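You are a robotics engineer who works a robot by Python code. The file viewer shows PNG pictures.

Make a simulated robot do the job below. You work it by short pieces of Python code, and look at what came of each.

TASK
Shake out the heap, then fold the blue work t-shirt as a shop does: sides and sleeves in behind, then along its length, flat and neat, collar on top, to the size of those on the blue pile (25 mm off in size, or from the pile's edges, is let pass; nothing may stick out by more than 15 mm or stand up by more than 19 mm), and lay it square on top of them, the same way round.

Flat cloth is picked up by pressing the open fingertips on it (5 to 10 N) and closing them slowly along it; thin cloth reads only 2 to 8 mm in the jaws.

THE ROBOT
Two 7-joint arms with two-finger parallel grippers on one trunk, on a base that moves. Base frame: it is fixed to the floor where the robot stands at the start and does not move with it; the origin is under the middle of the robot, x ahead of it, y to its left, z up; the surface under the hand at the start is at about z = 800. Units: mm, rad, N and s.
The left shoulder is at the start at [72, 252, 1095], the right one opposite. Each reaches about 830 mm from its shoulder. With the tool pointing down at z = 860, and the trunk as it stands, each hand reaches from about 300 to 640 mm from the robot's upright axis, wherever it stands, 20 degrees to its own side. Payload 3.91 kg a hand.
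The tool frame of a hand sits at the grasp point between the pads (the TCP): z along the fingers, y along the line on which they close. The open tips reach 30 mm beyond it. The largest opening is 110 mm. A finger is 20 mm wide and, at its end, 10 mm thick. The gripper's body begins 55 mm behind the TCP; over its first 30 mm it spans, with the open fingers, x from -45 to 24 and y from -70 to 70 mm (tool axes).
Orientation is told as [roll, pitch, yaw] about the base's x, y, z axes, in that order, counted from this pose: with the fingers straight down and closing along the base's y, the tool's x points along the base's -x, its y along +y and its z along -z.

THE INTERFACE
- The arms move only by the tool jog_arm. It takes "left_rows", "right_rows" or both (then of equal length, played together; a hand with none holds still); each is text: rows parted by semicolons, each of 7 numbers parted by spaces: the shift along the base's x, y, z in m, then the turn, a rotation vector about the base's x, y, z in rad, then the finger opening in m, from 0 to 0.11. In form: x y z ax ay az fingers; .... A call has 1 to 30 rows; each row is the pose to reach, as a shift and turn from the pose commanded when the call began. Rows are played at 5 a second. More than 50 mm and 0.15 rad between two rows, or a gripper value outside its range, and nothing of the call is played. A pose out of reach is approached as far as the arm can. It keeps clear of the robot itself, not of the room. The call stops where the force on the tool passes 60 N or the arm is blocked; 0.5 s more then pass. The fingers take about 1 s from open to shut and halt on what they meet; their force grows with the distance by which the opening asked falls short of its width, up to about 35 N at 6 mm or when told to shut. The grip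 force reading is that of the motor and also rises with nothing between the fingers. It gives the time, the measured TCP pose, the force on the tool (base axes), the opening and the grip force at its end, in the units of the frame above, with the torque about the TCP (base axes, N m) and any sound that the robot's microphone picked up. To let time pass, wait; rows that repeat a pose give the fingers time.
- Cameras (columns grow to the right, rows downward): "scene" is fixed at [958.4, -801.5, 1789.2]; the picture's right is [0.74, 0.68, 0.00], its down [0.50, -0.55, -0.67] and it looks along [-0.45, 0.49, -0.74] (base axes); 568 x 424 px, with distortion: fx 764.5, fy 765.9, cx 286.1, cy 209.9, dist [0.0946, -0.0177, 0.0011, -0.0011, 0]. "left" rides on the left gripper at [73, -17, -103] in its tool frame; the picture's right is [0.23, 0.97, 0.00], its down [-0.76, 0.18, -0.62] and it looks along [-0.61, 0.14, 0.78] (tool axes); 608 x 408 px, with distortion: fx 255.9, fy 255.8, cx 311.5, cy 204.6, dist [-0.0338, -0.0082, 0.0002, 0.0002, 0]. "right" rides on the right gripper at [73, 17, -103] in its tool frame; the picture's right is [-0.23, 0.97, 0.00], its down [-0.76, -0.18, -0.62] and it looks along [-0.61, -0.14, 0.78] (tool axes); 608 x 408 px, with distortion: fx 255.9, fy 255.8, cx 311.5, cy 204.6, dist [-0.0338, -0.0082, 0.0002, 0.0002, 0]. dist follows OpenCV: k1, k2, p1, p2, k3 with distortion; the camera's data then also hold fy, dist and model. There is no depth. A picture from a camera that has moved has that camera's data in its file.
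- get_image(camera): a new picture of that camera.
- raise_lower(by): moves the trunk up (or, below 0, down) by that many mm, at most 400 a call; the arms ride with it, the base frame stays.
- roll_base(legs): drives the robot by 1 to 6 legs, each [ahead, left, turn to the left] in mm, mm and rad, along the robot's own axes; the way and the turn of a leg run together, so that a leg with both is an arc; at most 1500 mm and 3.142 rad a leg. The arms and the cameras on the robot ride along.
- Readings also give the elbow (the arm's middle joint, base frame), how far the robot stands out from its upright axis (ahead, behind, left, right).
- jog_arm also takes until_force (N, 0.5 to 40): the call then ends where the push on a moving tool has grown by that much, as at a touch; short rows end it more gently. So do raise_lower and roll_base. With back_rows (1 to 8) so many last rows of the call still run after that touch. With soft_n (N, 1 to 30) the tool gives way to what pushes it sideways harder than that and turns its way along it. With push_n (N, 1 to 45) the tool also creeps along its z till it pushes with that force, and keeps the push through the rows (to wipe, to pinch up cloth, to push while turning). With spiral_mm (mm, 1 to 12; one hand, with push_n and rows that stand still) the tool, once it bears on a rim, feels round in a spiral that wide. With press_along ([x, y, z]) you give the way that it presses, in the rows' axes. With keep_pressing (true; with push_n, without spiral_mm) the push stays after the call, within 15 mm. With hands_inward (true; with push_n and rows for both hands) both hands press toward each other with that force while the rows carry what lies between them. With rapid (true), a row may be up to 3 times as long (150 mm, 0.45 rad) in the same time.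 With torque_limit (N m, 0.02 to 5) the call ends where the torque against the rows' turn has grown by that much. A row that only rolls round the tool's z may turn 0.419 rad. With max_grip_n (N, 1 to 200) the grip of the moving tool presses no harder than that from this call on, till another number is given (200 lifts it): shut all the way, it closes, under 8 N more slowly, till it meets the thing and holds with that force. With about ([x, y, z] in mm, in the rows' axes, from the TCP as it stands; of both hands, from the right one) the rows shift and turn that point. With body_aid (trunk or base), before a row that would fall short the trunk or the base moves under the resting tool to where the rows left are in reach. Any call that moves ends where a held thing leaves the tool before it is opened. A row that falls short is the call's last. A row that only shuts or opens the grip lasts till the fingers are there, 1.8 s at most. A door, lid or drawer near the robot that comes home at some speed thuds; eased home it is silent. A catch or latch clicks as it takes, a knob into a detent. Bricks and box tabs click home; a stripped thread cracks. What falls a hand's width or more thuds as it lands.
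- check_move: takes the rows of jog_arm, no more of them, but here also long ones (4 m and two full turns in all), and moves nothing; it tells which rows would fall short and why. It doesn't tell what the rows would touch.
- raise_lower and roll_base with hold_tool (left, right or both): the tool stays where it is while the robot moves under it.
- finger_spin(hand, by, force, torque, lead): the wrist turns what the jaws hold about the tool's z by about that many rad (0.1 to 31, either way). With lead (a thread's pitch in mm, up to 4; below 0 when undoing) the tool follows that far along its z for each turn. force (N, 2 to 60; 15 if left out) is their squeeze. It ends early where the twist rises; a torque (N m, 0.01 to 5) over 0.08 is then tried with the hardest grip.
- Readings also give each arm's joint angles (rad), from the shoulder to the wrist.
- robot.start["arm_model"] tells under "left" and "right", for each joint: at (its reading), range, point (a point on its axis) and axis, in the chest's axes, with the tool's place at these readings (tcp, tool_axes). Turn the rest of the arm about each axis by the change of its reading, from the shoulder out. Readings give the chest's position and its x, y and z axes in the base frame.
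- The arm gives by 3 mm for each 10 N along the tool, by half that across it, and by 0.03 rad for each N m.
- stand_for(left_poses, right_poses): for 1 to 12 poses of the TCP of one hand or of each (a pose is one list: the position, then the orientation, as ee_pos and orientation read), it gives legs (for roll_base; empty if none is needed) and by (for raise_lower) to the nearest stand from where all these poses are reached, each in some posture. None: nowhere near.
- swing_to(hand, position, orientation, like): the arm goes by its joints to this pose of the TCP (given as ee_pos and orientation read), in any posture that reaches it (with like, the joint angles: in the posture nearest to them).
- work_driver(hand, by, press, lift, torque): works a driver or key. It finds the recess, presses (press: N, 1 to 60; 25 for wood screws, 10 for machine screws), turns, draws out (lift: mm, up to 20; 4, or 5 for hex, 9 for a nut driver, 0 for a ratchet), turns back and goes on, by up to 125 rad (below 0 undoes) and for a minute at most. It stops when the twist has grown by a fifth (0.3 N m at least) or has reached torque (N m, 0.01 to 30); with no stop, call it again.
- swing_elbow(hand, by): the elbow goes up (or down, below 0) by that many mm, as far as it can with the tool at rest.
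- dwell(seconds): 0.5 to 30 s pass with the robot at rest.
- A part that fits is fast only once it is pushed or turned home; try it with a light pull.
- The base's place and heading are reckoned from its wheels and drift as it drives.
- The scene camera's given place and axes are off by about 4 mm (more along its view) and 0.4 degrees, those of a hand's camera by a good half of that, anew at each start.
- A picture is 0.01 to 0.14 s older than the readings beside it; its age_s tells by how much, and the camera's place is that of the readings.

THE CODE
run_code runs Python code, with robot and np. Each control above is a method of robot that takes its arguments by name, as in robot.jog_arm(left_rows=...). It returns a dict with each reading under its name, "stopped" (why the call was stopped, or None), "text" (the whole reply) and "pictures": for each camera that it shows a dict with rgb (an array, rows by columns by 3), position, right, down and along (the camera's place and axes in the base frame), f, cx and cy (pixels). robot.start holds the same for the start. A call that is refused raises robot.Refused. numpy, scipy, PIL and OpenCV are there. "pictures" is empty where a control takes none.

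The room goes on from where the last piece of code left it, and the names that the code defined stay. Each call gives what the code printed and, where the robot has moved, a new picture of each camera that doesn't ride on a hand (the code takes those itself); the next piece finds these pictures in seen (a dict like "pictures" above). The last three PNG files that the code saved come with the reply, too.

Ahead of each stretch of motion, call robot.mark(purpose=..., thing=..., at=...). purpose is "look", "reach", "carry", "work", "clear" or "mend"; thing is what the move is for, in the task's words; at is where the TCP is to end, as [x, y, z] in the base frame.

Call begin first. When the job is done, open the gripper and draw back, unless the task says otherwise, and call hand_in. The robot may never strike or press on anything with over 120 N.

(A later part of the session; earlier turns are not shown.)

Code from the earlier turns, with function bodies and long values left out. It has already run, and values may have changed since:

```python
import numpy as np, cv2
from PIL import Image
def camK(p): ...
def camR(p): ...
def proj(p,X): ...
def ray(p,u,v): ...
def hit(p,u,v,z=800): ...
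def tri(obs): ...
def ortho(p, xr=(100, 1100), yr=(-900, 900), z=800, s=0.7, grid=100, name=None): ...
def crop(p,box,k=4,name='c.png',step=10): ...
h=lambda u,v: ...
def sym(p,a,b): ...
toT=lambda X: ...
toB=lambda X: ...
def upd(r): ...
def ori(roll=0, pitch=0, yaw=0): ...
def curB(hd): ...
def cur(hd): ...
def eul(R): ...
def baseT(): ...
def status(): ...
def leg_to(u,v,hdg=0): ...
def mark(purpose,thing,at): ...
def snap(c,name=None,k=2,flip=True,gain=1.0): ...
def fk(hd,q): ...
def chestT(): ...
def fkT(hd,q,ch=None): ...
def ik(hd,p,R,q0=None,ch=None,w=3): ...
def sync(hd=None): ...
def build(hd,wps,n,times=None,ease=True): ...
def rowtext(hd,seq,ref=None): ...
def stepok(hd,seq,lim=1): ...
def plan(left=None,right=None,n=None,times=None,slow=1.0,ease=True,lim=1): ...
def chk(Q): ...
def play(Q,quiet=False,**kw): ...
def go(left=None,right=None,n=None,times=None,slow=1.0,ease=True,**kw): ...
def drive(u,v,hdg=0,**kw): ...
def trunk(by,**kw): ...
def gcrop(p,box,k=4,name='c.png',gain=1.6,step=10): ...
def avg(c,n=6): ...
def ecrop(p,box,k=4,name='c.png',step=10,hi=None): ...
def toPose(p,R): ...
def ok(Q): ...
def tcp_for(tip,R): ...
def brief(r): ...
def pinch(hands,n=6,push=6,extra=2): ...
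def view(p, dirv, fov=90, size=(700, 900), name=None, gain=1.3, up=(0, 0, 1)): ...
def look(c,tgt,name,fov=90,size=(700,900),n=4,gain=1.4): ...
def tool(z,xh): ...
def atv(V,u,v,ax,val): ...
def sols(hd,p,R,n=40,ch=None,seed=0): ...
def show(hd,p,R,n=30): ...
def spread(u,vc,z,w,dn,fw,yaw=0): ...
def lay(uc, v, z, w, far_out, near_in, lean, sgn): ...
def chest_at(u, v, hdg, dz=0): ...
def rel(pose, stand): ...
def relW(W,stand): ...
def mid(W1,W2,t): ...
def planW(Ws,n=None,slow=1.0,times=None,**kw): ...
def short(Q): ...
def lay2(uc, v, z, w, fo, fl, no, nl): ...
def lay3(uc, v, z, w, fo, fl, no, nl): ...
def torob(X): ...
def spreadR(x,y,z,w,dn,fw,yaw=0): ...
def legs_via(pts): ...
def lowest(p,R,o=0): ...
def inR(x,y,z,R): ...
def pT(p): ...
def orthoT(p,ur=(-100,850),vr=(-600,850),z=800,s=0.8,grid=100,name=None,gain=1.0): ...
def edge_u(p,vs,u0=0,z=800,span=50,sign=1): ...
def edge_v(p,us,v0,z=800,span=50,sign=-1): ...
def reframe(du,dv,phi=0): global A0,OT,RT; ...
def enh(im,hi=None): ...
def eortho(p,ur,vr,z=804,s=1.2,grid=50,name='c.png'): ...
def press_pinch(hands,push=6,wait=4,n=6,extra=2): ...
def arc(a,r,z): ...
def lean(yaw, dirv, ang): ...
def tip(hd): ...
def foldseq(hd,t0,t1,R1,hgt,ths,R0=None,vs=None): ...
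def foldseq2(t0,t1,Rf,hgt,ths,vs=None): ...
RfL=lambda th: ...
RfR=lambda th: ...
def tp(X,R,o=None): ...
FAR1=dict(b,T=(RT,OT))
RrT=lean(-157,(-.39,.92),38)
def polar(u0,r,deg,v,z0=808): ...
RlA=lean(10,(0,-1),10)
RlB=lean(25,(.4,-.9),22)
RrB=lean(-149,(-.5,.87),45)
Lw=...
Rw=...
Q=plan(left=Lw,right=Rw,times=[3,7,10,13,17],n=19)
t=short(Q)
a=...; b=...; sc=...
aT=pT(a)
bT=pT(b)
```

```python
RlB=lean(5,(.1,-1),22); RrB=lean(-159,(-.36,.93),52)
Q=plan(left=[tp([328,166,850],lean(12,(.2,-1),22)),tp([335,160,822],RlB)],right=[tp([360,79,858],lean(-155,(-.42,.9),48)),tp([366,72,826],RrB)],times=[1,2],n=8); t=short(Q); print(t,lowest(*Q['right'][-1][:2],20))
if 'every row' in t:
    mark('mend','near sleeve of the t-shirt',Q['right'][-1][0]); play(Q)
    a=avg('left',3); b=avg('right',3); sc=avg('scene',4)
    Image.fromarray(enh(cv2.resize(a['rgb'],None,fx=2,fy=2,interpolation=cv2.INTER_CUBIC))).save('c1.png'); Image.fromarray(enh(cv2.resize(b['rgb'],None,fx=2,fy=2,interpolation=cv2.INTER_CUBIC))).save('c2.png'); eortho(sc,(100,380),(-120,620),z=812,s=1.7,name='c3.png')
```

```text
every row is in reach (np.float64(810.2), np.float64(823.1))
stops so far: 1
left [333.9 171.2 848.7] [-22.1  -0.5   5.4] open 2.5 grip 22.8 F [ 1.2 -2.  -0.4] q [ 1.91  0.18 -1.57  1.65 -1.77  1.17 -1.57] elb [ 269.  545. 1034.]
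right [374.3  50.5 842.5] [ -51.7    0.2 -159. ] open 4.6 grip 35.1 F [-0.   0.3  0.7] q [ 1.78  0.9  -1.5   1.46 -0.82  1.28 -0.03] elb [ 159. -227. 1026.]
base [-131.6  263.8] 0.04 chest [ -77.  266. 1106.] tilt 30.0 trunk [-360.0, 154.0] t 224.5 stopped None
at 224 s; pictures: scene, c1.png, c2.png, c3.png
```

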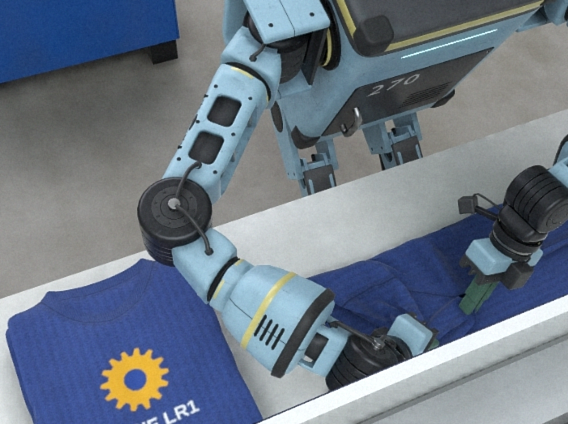

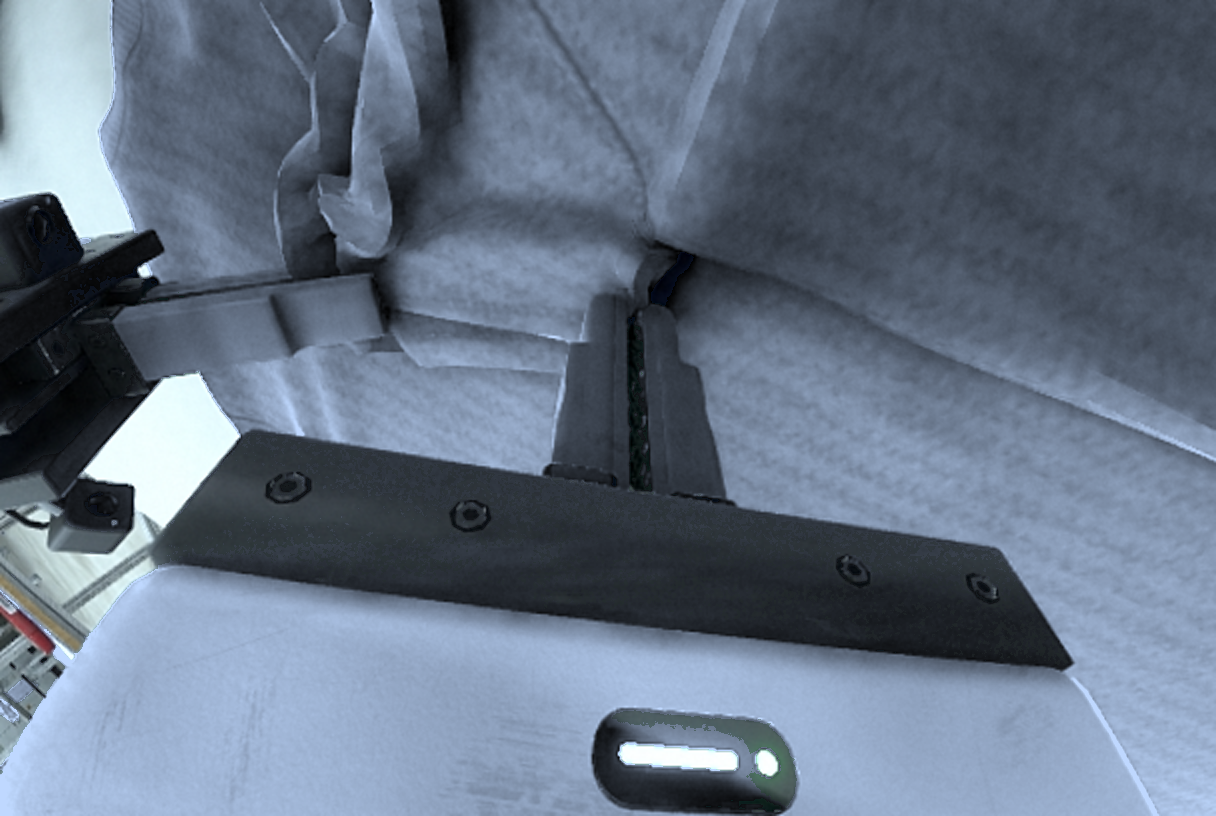

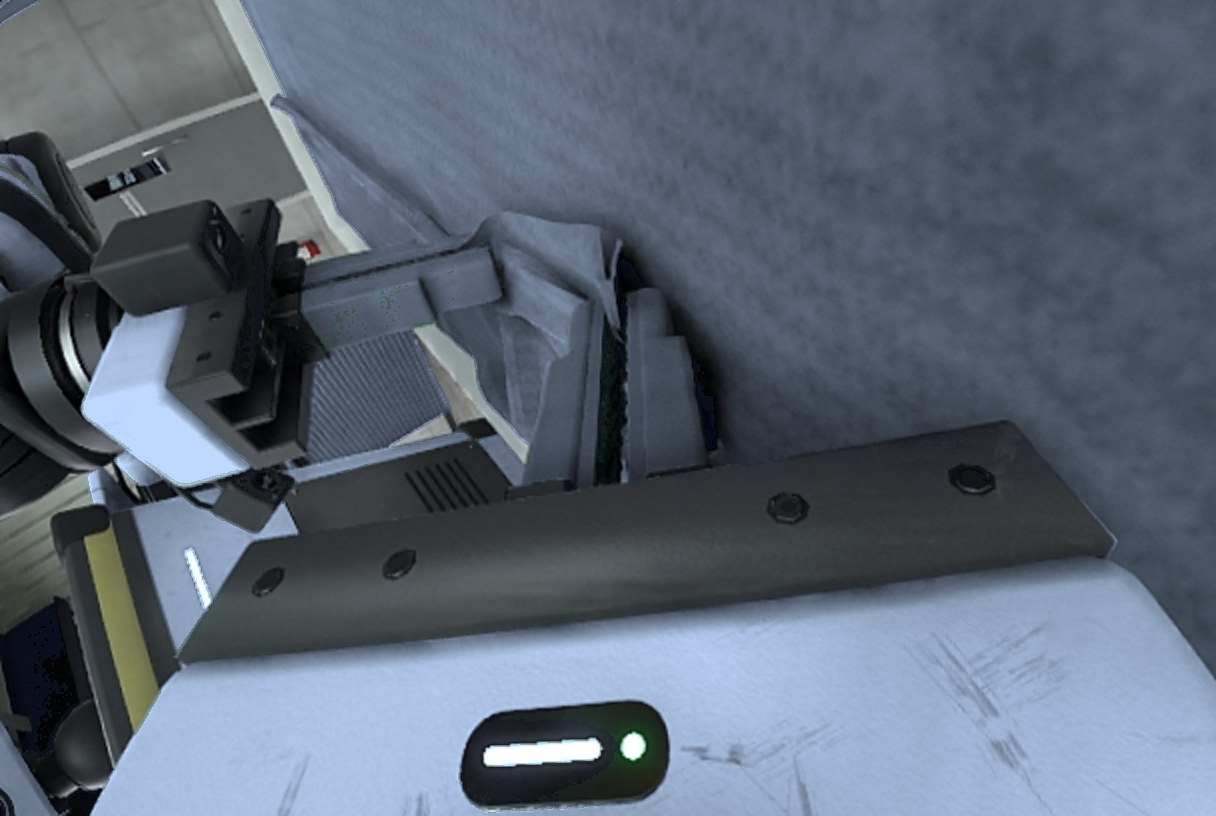

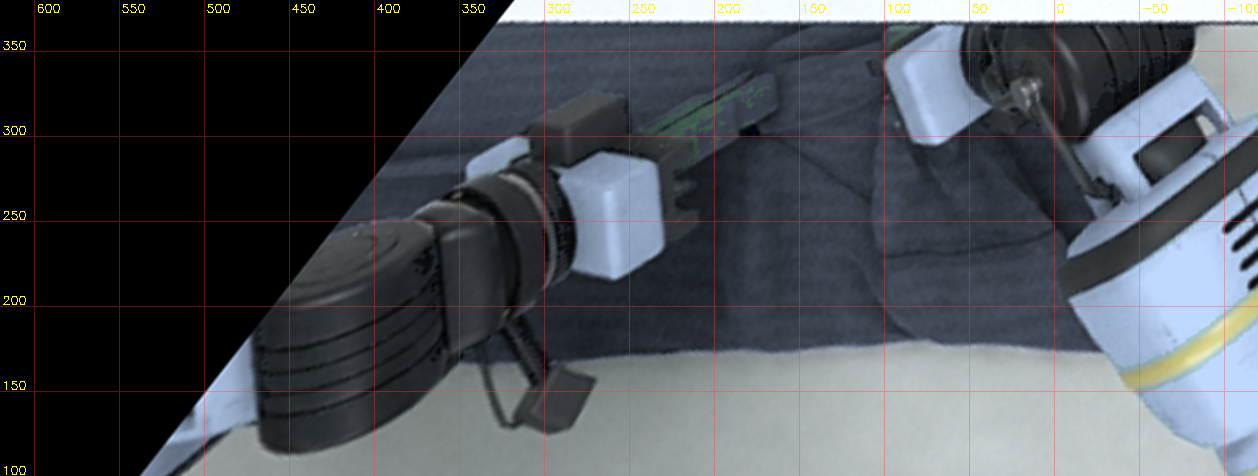

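```python
X=np.array([366,72,824.]); out=np.array([.36,-.93,0])
Q=plan(right=[tp(X,RrB,11),tp(X+out*25+[0,0,-1],RrB,11),tp(X+out*55+[0,0,2],RrB,11),tp(X+out*65+[0,0,50],lean(-159,(-.36,.93),30),20),tp([330,5,940],lean(-170,(0,1),8),32)],times=[3,6,9,12,16],n=16); t=short(Q); print(t)
if 'every row' in t:
    mark('mend','near sleeve of the t-shirt',Q['right'][-1][0]); play(Q)
    a=avg('left',3); b=avg('right',5); sc=avg('scene',4)
    Image.fromarray(enh(cv2.resize(a['rgb'],None,fx=2,fy=2,interpolation=cv2.INTER_CUBIC))).save('c1.png'); eortho(b,(140,450),(-100,260),z=812,s=3,name='c2.png'); ecrop(sc,(290,240,490,380),6,'c3.png')
```

```text
every row is in reach
stops so far: 1
left [334.  171.8 848.7] [-22.   -0.5   5.4] open 2.5 grip 22.5 F [ 0.4 -0.  -0.1] q [ 1.91  0.18 -1.57  1.65 -1.76  1.18 -1.57] elb [ 269.  545. 1034.]
right [329.4  -0.1 968.9] [  -7.8    2.  -169.9] open 30.6 grip 0.0 F [-0.1 -0.3  0.1] q [ 2.28  1.05 -1.6   2.01 -1.36  1.53  0.78] elb [ 127. -261. 1129.]
base [-131.6  263.8] 0.04 chest [ -77.  266. 1106.] tilt 30.1 trunk [-360.0, 154.0] t 228.8 stopped None
at 229 s; pictures: scene, c1.png, c2.png, c3.png
```

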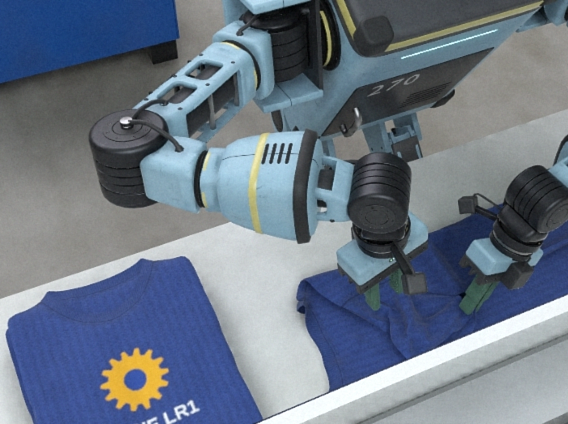

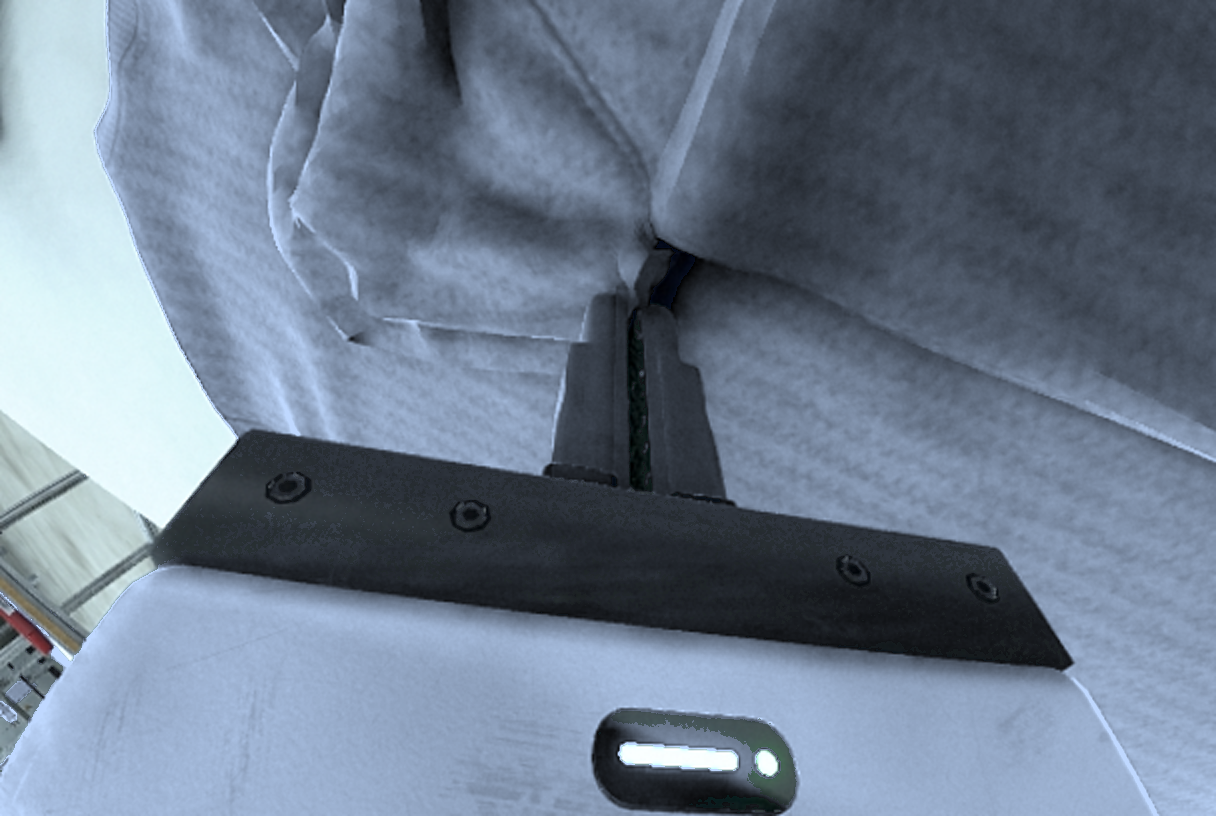

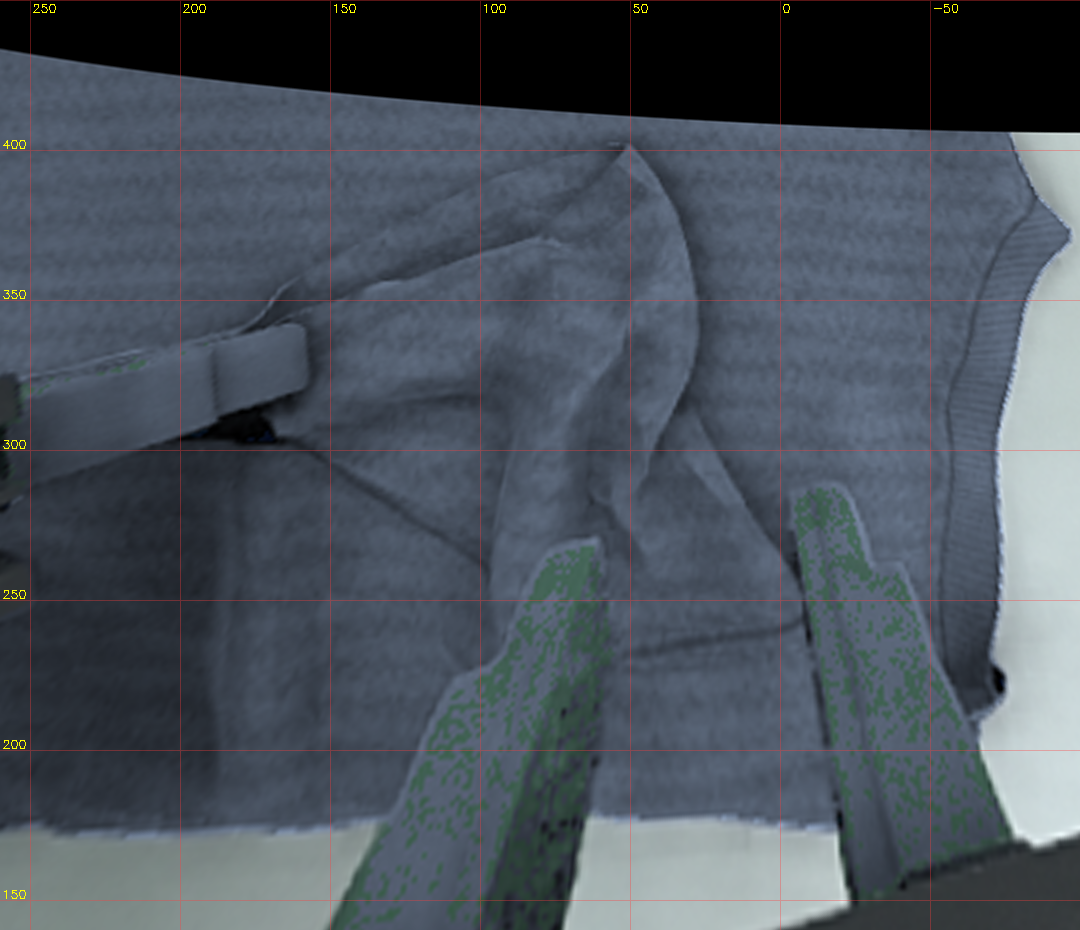

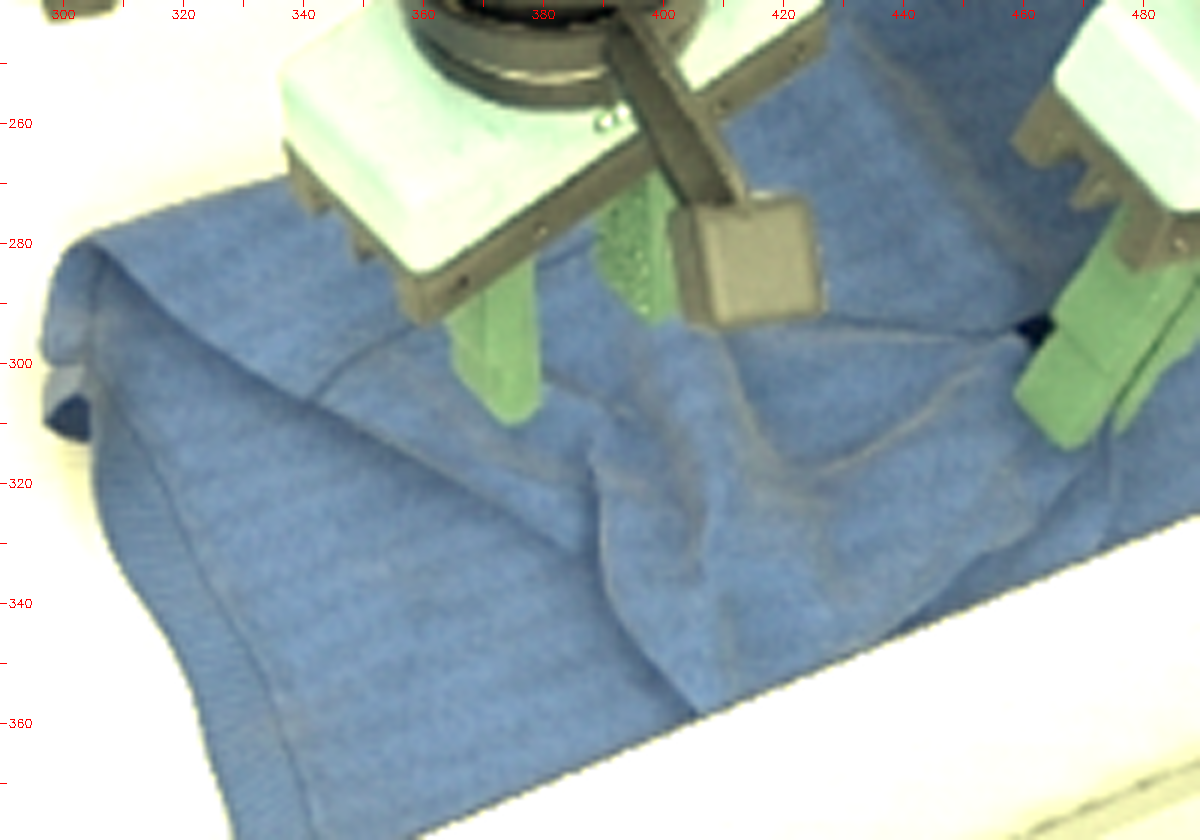

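```python
Rv=ori(0,0,-152)
mark('mend','near shoulder of the t-shirt',[272,14,842])
go(right=[tp([278,12,860],Rv,32),tp([273,15,813],Rv,32)],n=7,quiet=True)
press_pinch(['right'],push=3,wait=2,n=4,extra=1)
Rw_=lean(-158,(-.35,.93),25)
go(right=[tp([274,11,820],lean(-153,(-.35,.93),5)),tp([279,-8,822],Rw_)],n=5)
a=avg('left',3); b=avg('right',3); sc=avg('scene',4)
Image.fromarray(enh(cv2.resize(a['rgb'],None,fx=2,fy=2,interpolation=cv2.INTER_CUBIC))).save('c1.png'); Image.fromarray(enh(cv2.resize(b['rgb'],None,fx=2,fy=2,interpolation=cv2.INTER_CUBIC))).save('c2.png'); ecrop(sc,(290,240,490,380),6,'c3.png')
```

```text
stops so far: 1
stops so far: 1
left [333.8 172.2 849. ] [-22.   -0.5   5.4] open 2.5 grip 23.2 F [ 0.5  0.1 -0.2] q [ 1.91  0.18 -1.57  1.65 -1.77  1.17 -1.57] elb [ 269.  545. 1035.]
right [272.3  14.9 837.8] [   0.1    0.4 -151.8] open 2.3 grip 35.3 F [0.1 0.7 2.9] q [ 2.05  1.03 -1.76  2.22 -1.73  1.4   0.71] elb [ 135. -257. 1083.]
base [-131.5  263.9] 0.04 chest [ -77.  266. 1107.] tilt 29.9 trunk [-360.0, 154.0] t 233.0 stopped None
stops so far: 1
left [333.9 172.  849. ] [-22.   -0.5   5.4] open 2.5 grip 22.6 F [ 0.6  0.1 -0.1] q [ 1.91  0.18 -1.57  1.65 -1.77  1.17 -1.57] elb [ 269.  545. 1035.]
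right [282.8 -19.7 848.2] [ -24.8    0.2 -157.8] open 2.3 grip 34.9 F [-0.  -0.7  0.3] q [ 1.96  1.22 -1.65  2.   -1.28  1.25  0.3 ] elb [  80. -289. 1076.]
base [-131.6  263.8] 0.04 chest [ -77.  266. 1107.] tilt 30.0 trunk [-360.0, 154.0] t 235.1 stopped None
at 235 s; pictures: scene, c1.png, c2.png, c3.png
```

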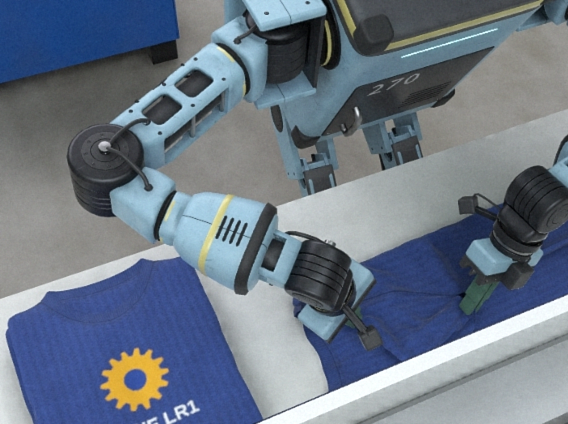

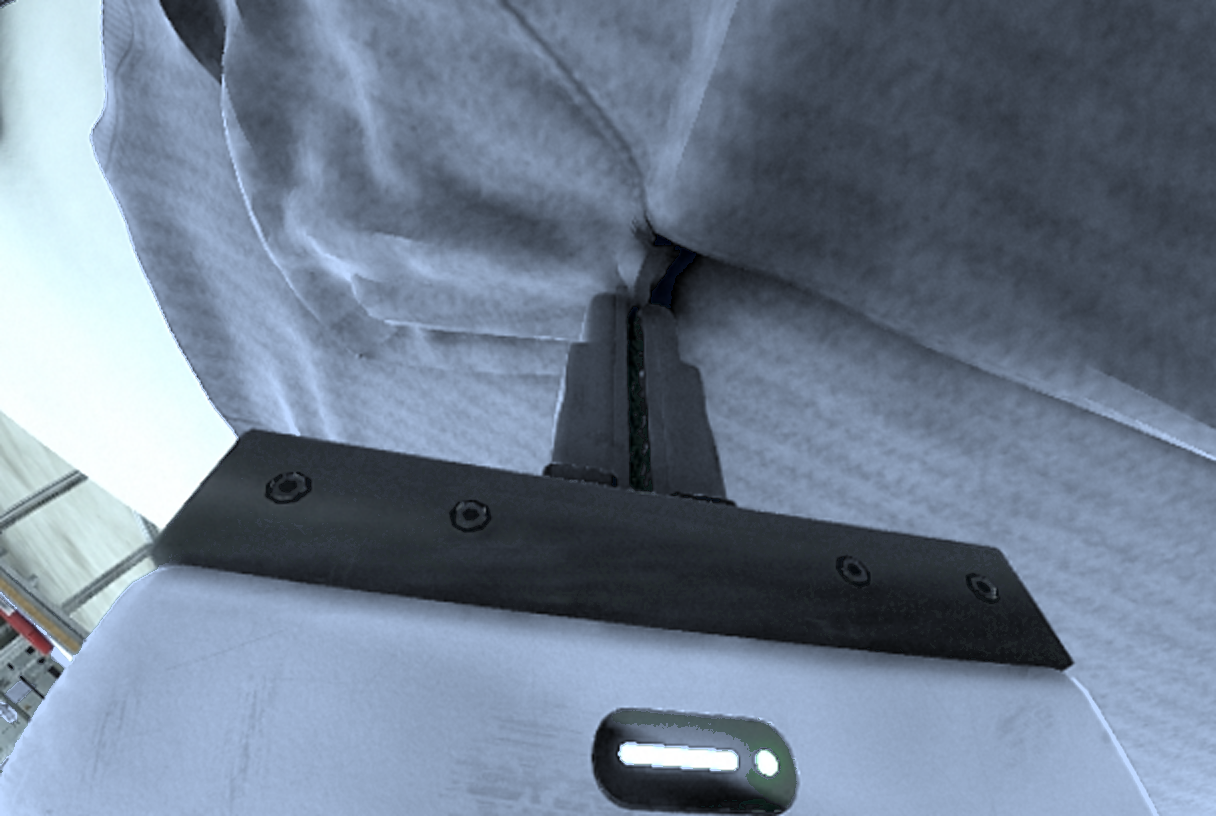

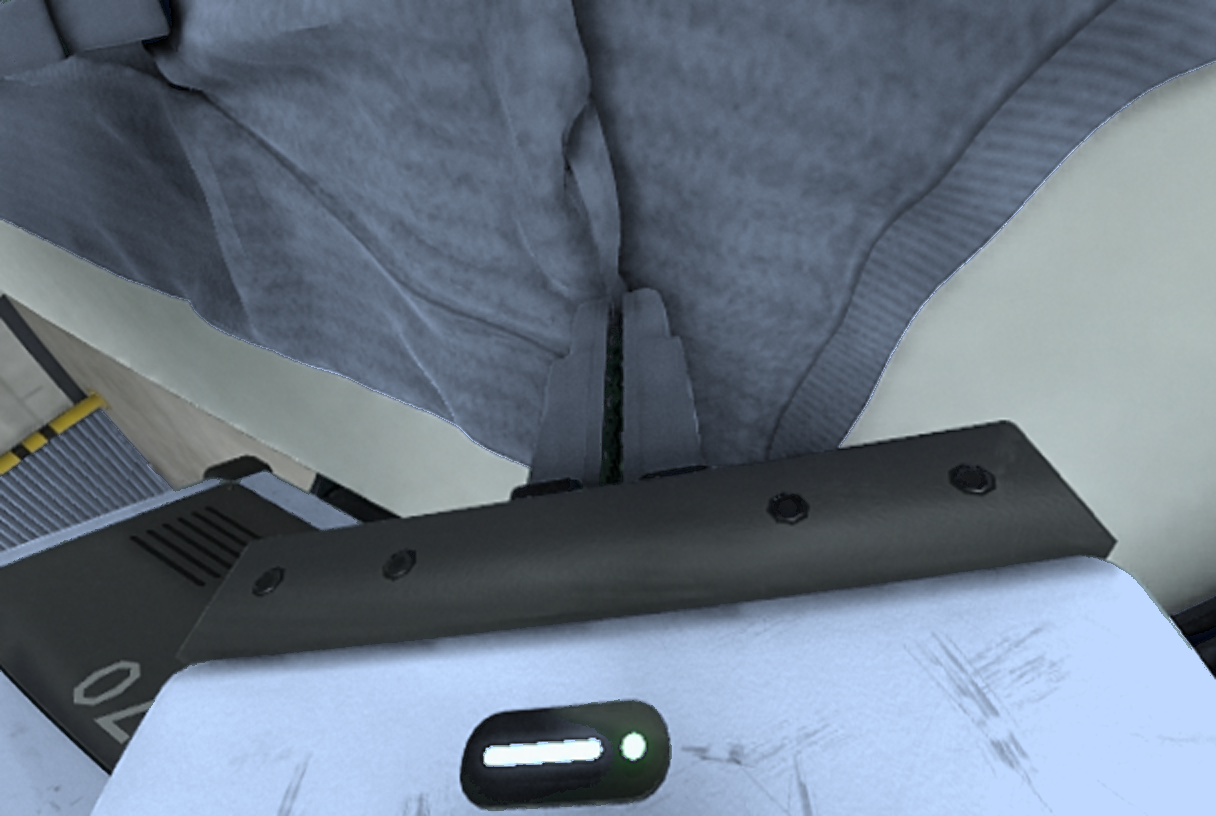

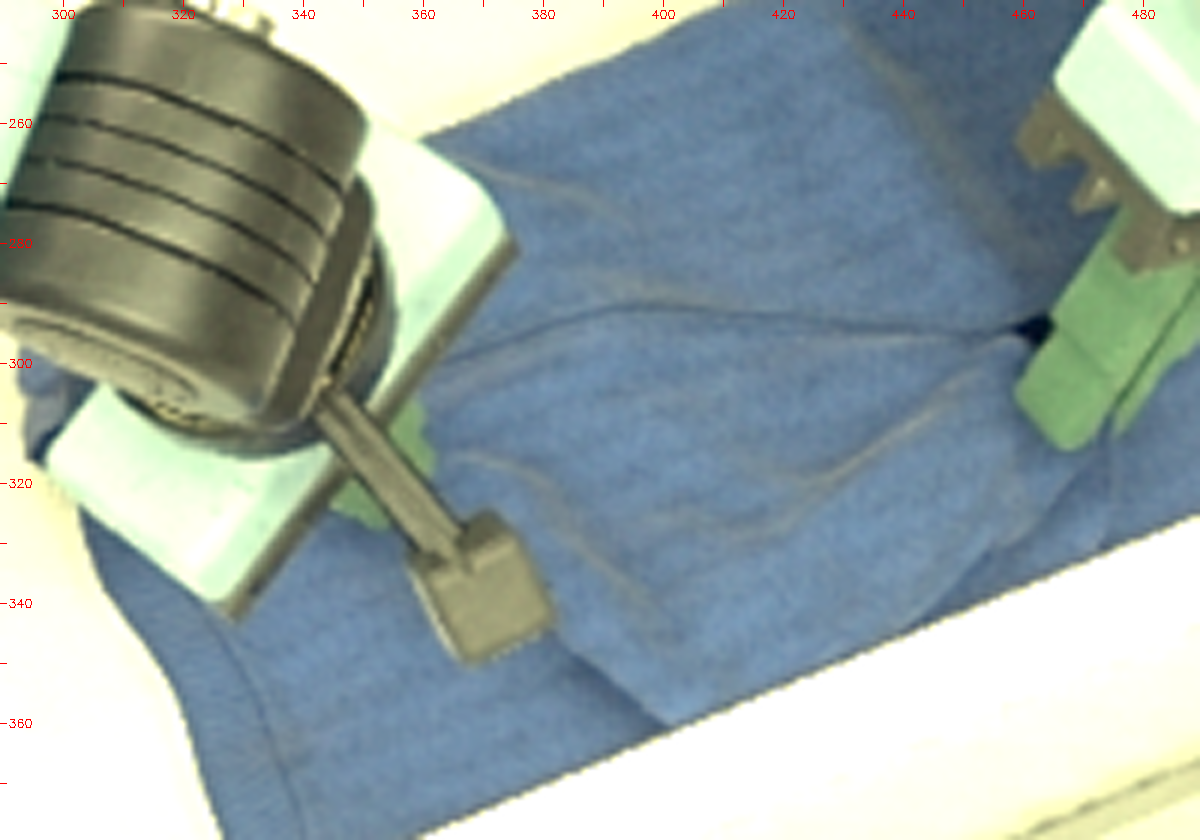

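```python
XL=np.array([337,154,819.]); XR=np.array([280,-13,819.]); oR=np.array([.35,-.93,0]); oL=np.array([.3,.95,0])
Lw=[tp(XL,RlB,0),tp(XL,RlB,11),tp(XL+oL*24,RlB,11),tp(XL+oL*34+[0,0,50],lean(8,(0,-1),12),20),([250,470,1120],ori(0,-8,5),38)]
Rw=[tp(XR,Rw_,0),tp(XR,Rw_,11),tp(XR+oR*24,Rw_,11),tp(XR+oR*30+[0,0,50],lean(-158,(-.35,.93),12),20),([480,90,1080],ori(0,0,-172),38)]
Q=plan(left=Lw,right=Rw,times=[2,4,7,10,19],n=19); t=short(Q); print(t)
if 'every row' in t:
    mark('reach','far sleeve and hem corner',[480,90,1080]); play(Q)
    a=avg('left',6); b=avg('right',6); sc=avg('scene',6)
    eortho(a,(130,700),(-150,650),z=808,s=1.5,name='c1.png'); eortho(b,(130,620),(-150,650),z=808,s=1.5,name='c2.png'); eortho(sc,(100,380),(-120,620),z=810,s=1.7,name='c3.png')
```

```text
every row is in reach
stops so far: 1
left [ 249.8  471.2 1119.1] [-0.1 -8.2  5.3] open 37.0 grip 0.1 F [0.3 0.  0.1] q [ 2.53  0.86 -1.32  2.16 -1.14  1.86 -1.67] elb [ 156.  751. 1202.]
right [ 479.4   90.4 1079.3] [  -0.1   -0.2 -172.1] open 36.8 grip 0.0 F [-0.2  0.   0.2] q [ 2.41  0.4  -1.58  1.13 -1.35  1.8   0.61] elb [ 242.  -91. 1193.]
base [-131.6  263.8] 0.04 chest [ -76.  266. 1105.] tilt 30.1 trunk [-360.0, 154.0] t 240.2 stopped None
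at 240 s; pictures: scene, c1.png, c2.png, c3.png
```

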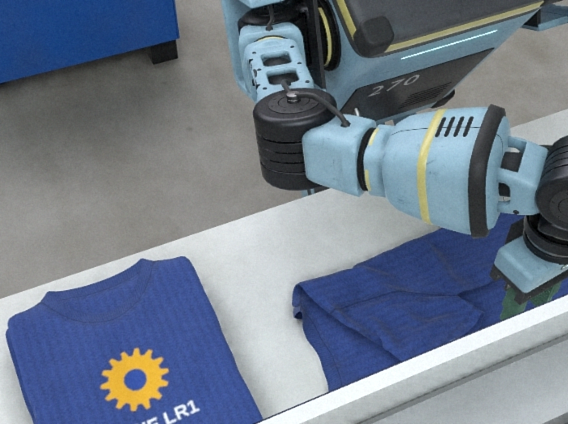

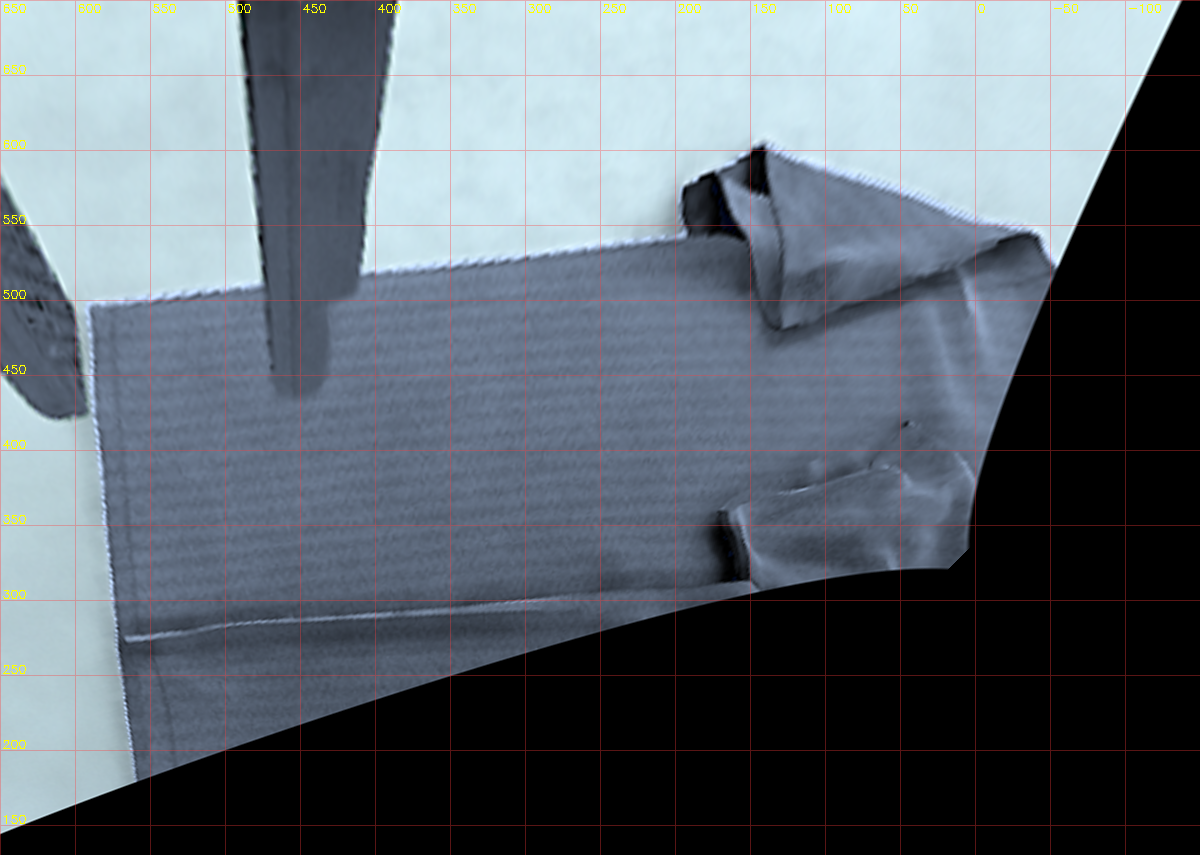

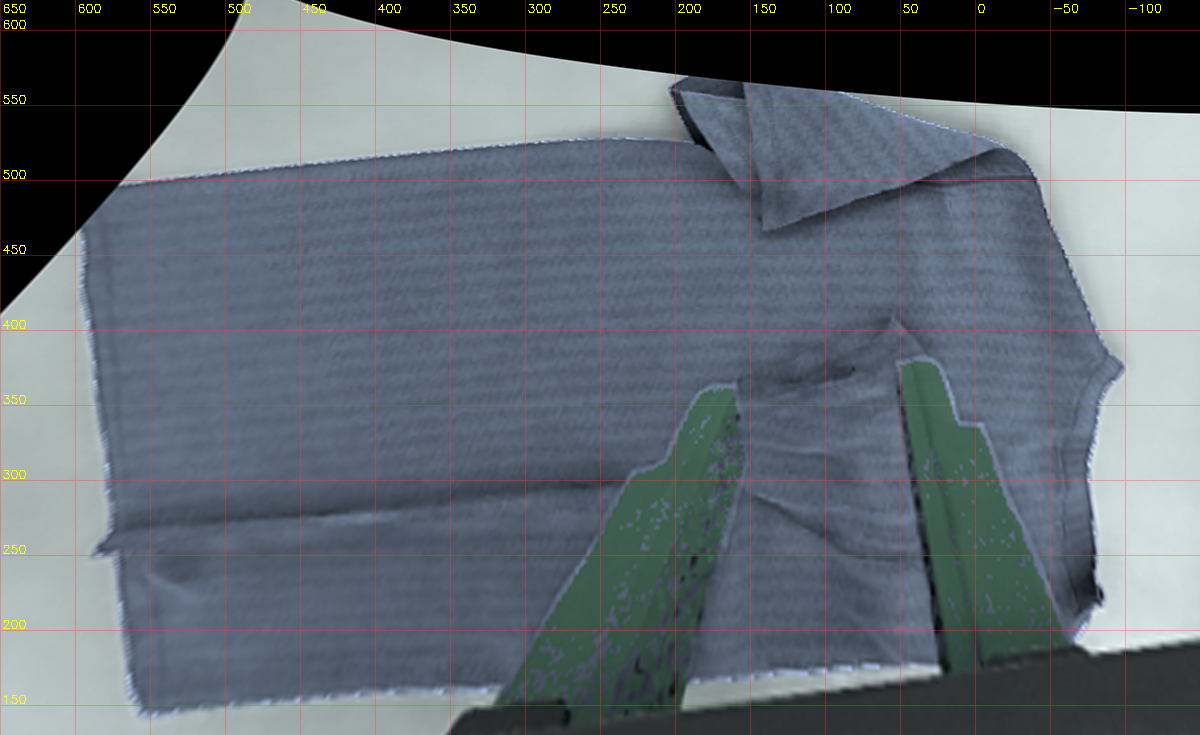

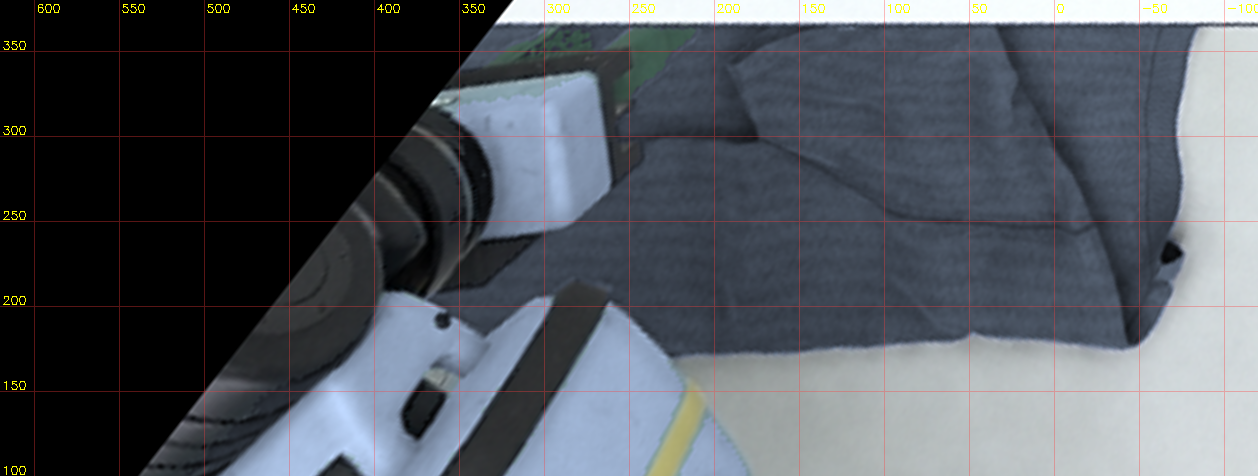

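```python
A2,B2o=pT(a),pT(b)
print('lobe tip',tri([(A2,*proj(A2,[480,130,808])[0]),(B2o,*proj(B2o,[467,142,808])[0])]))
print('outer tip',tri([(A2,*proj(A2,[603,140,808])[0]),(pT(FAR1),*proj(pT(FAR1),[587,153,810])[0])]))
Q=plan(right=[tp([505,135,885],ori(0,0,-92),42)],left=[tp([491,582,880],ori(0,0,95),36)],slow=1.15); t=short(Q); print(t)
if 'every row' in t:
    mark('reach','far sleeve and hem corner',[505,135,915]); play(Q)
    a=avg('left',4); b=avg('right',6)
    Image.fromarray(enh(cv2.resize(b['rgb'],None,fx=2,fy=2,interpolation=cv2.INTER_CUBIC))).save('c1.png'); eortho(b,(420,620),(20,220),z=825,s=4,name='c2.png'); eortho(a,(400,560),(520,660),z=805,s=4,name='c3.png')
```

```text
lobe tip (array([470.00404017, 140.03191104, 820.78273756]), [np.float64(0.04169671630849115), np.float64(0.04169671630861318)])
outer tip (array([584.71321196, 155.36508544, 825.22266288]), [np.float64(2.138713664875582), np.float64(2.1387136648755565)])
every row is in reach
stops so far: 1
left [491.4 583.1 908.7] [ 0.4 -0.2 95.3] open 37.0 grip 0.0 F [ 0.3  0.1 -0.2] q [ 2.12  0.71 -1.6   1.24 -1.55  1.57 -0.95] elb [ 213.  712. 1101.]
right [505.4 134.8 913.8] [ -0.1  -0.4 -91.8] open 42.8 grip 0.1 F [-0.1  0.1  0.2] q [ 2.13  0.3  -1.61  1.08 -1.53  1.57 -0.76] elb [ 266.  -58. 1106.]
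base [-131.6  263.8] 0.04 chest [ -77.  266. 1106.] tilt 30.0 trunk [-360.0, 154.0] t 244.0 stopped None
at 244 s; pictures: scene, c1.png, c2.png, c3.png
```

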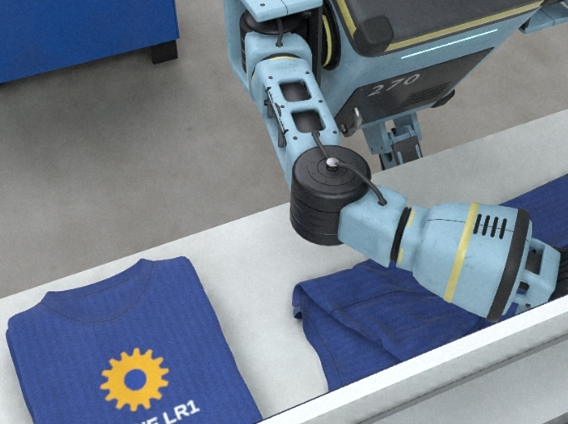

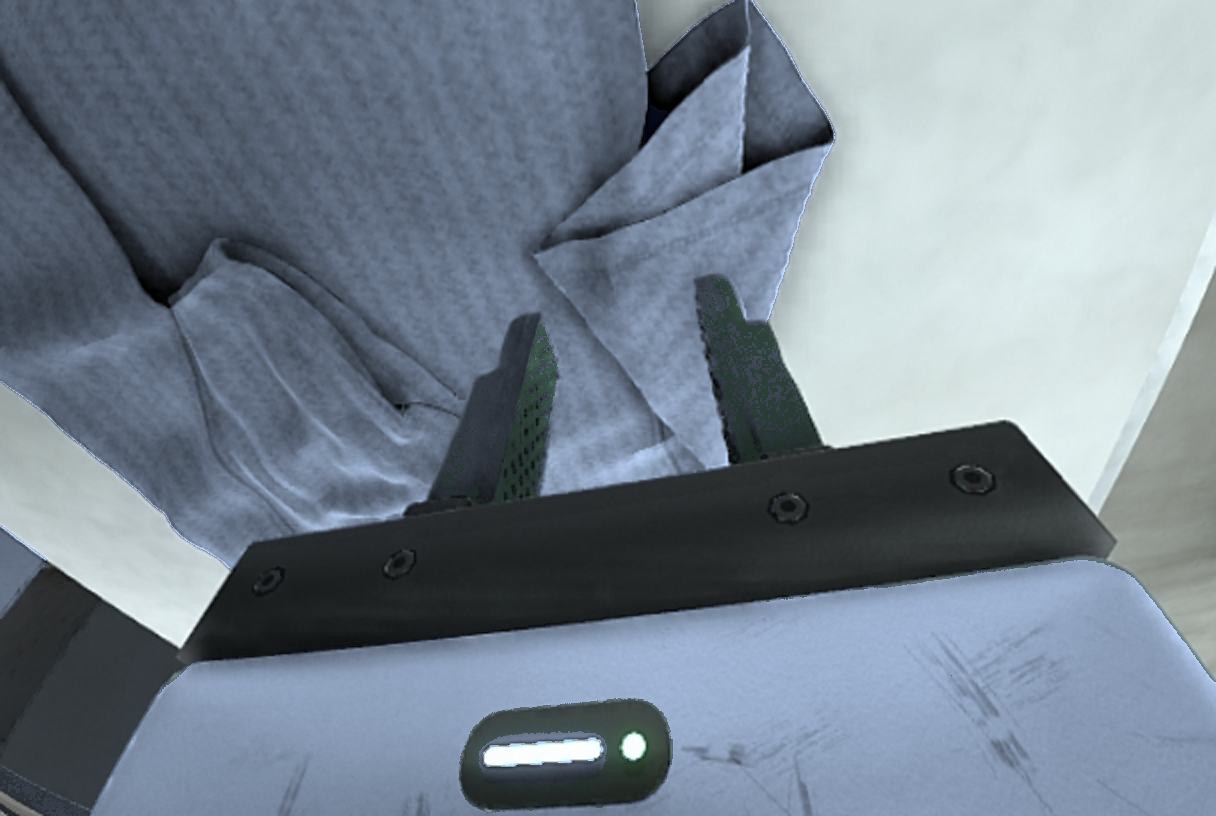

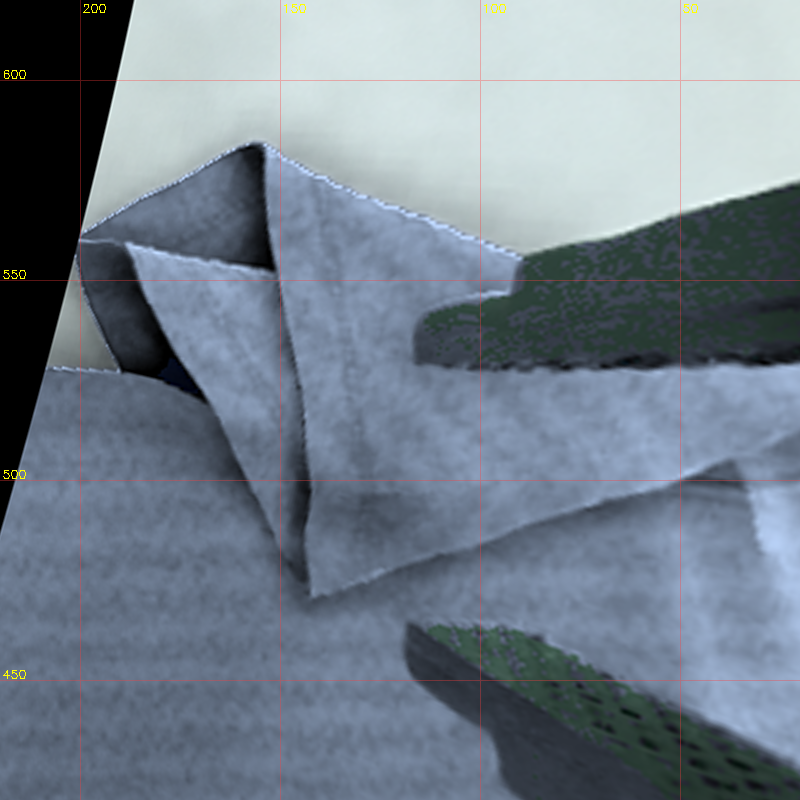

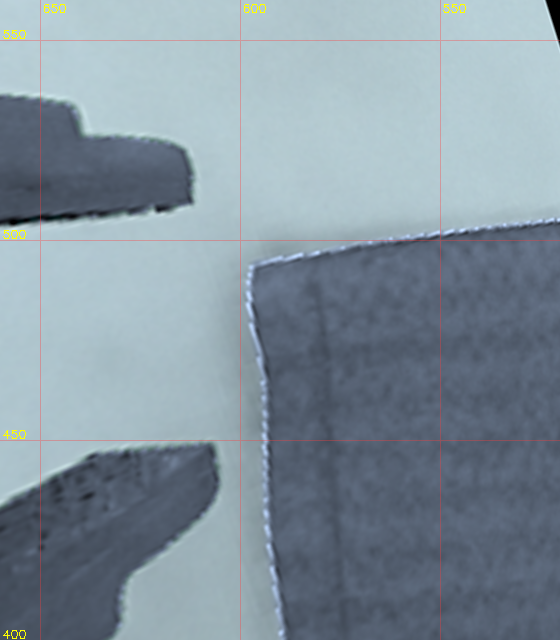

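```python
mark('reach','far sleeve and hem corner',[499,128,845])
go(right=[tp([499,128,816],ori(0,0,-92),32)],left=[tp([490,581,809],ori(0,0,97),36)],n=5,quiet=True)
press_pinch(['left','right'],push=4,wait=2,n=5,extra=1)
a=avg('left',2); b=avg('right',3)
ecrop(b,(130,0,500,260),3,'c1.png'); ecrop(a,(130,0,500,260),3,'c2.png')
```

```text
stops so far: 1
stops so far: 1
left [489.9 582.1 837.2] [ 0.2  0.1 97.2] open 2.5 grip 34.5 F [-0.1  0.3  4.9] q [ 2.02  0.7  -1.66  1.23 -1.58  1.43 -0.92] elb [ 214.  710. 1072.]
right [499.  127.6 840.2] [  0.5  -0.2 -91.9] open 2.3 grip 33.7 F [ 0.5 -0.4  3.3] q [ 2.02  0.33 -1.65  1.13 -1.6   1.44 -0.74] elb [ 263.  -67. 1068.]
base [-131.6  263.8] 0.04 chest [ -78.  266. 1105.] tilt 30.1 trunk [-360.0, 154.0] t 248.6 stopped None
at 249 s; pictures: scene, c1.png, c2.png
```

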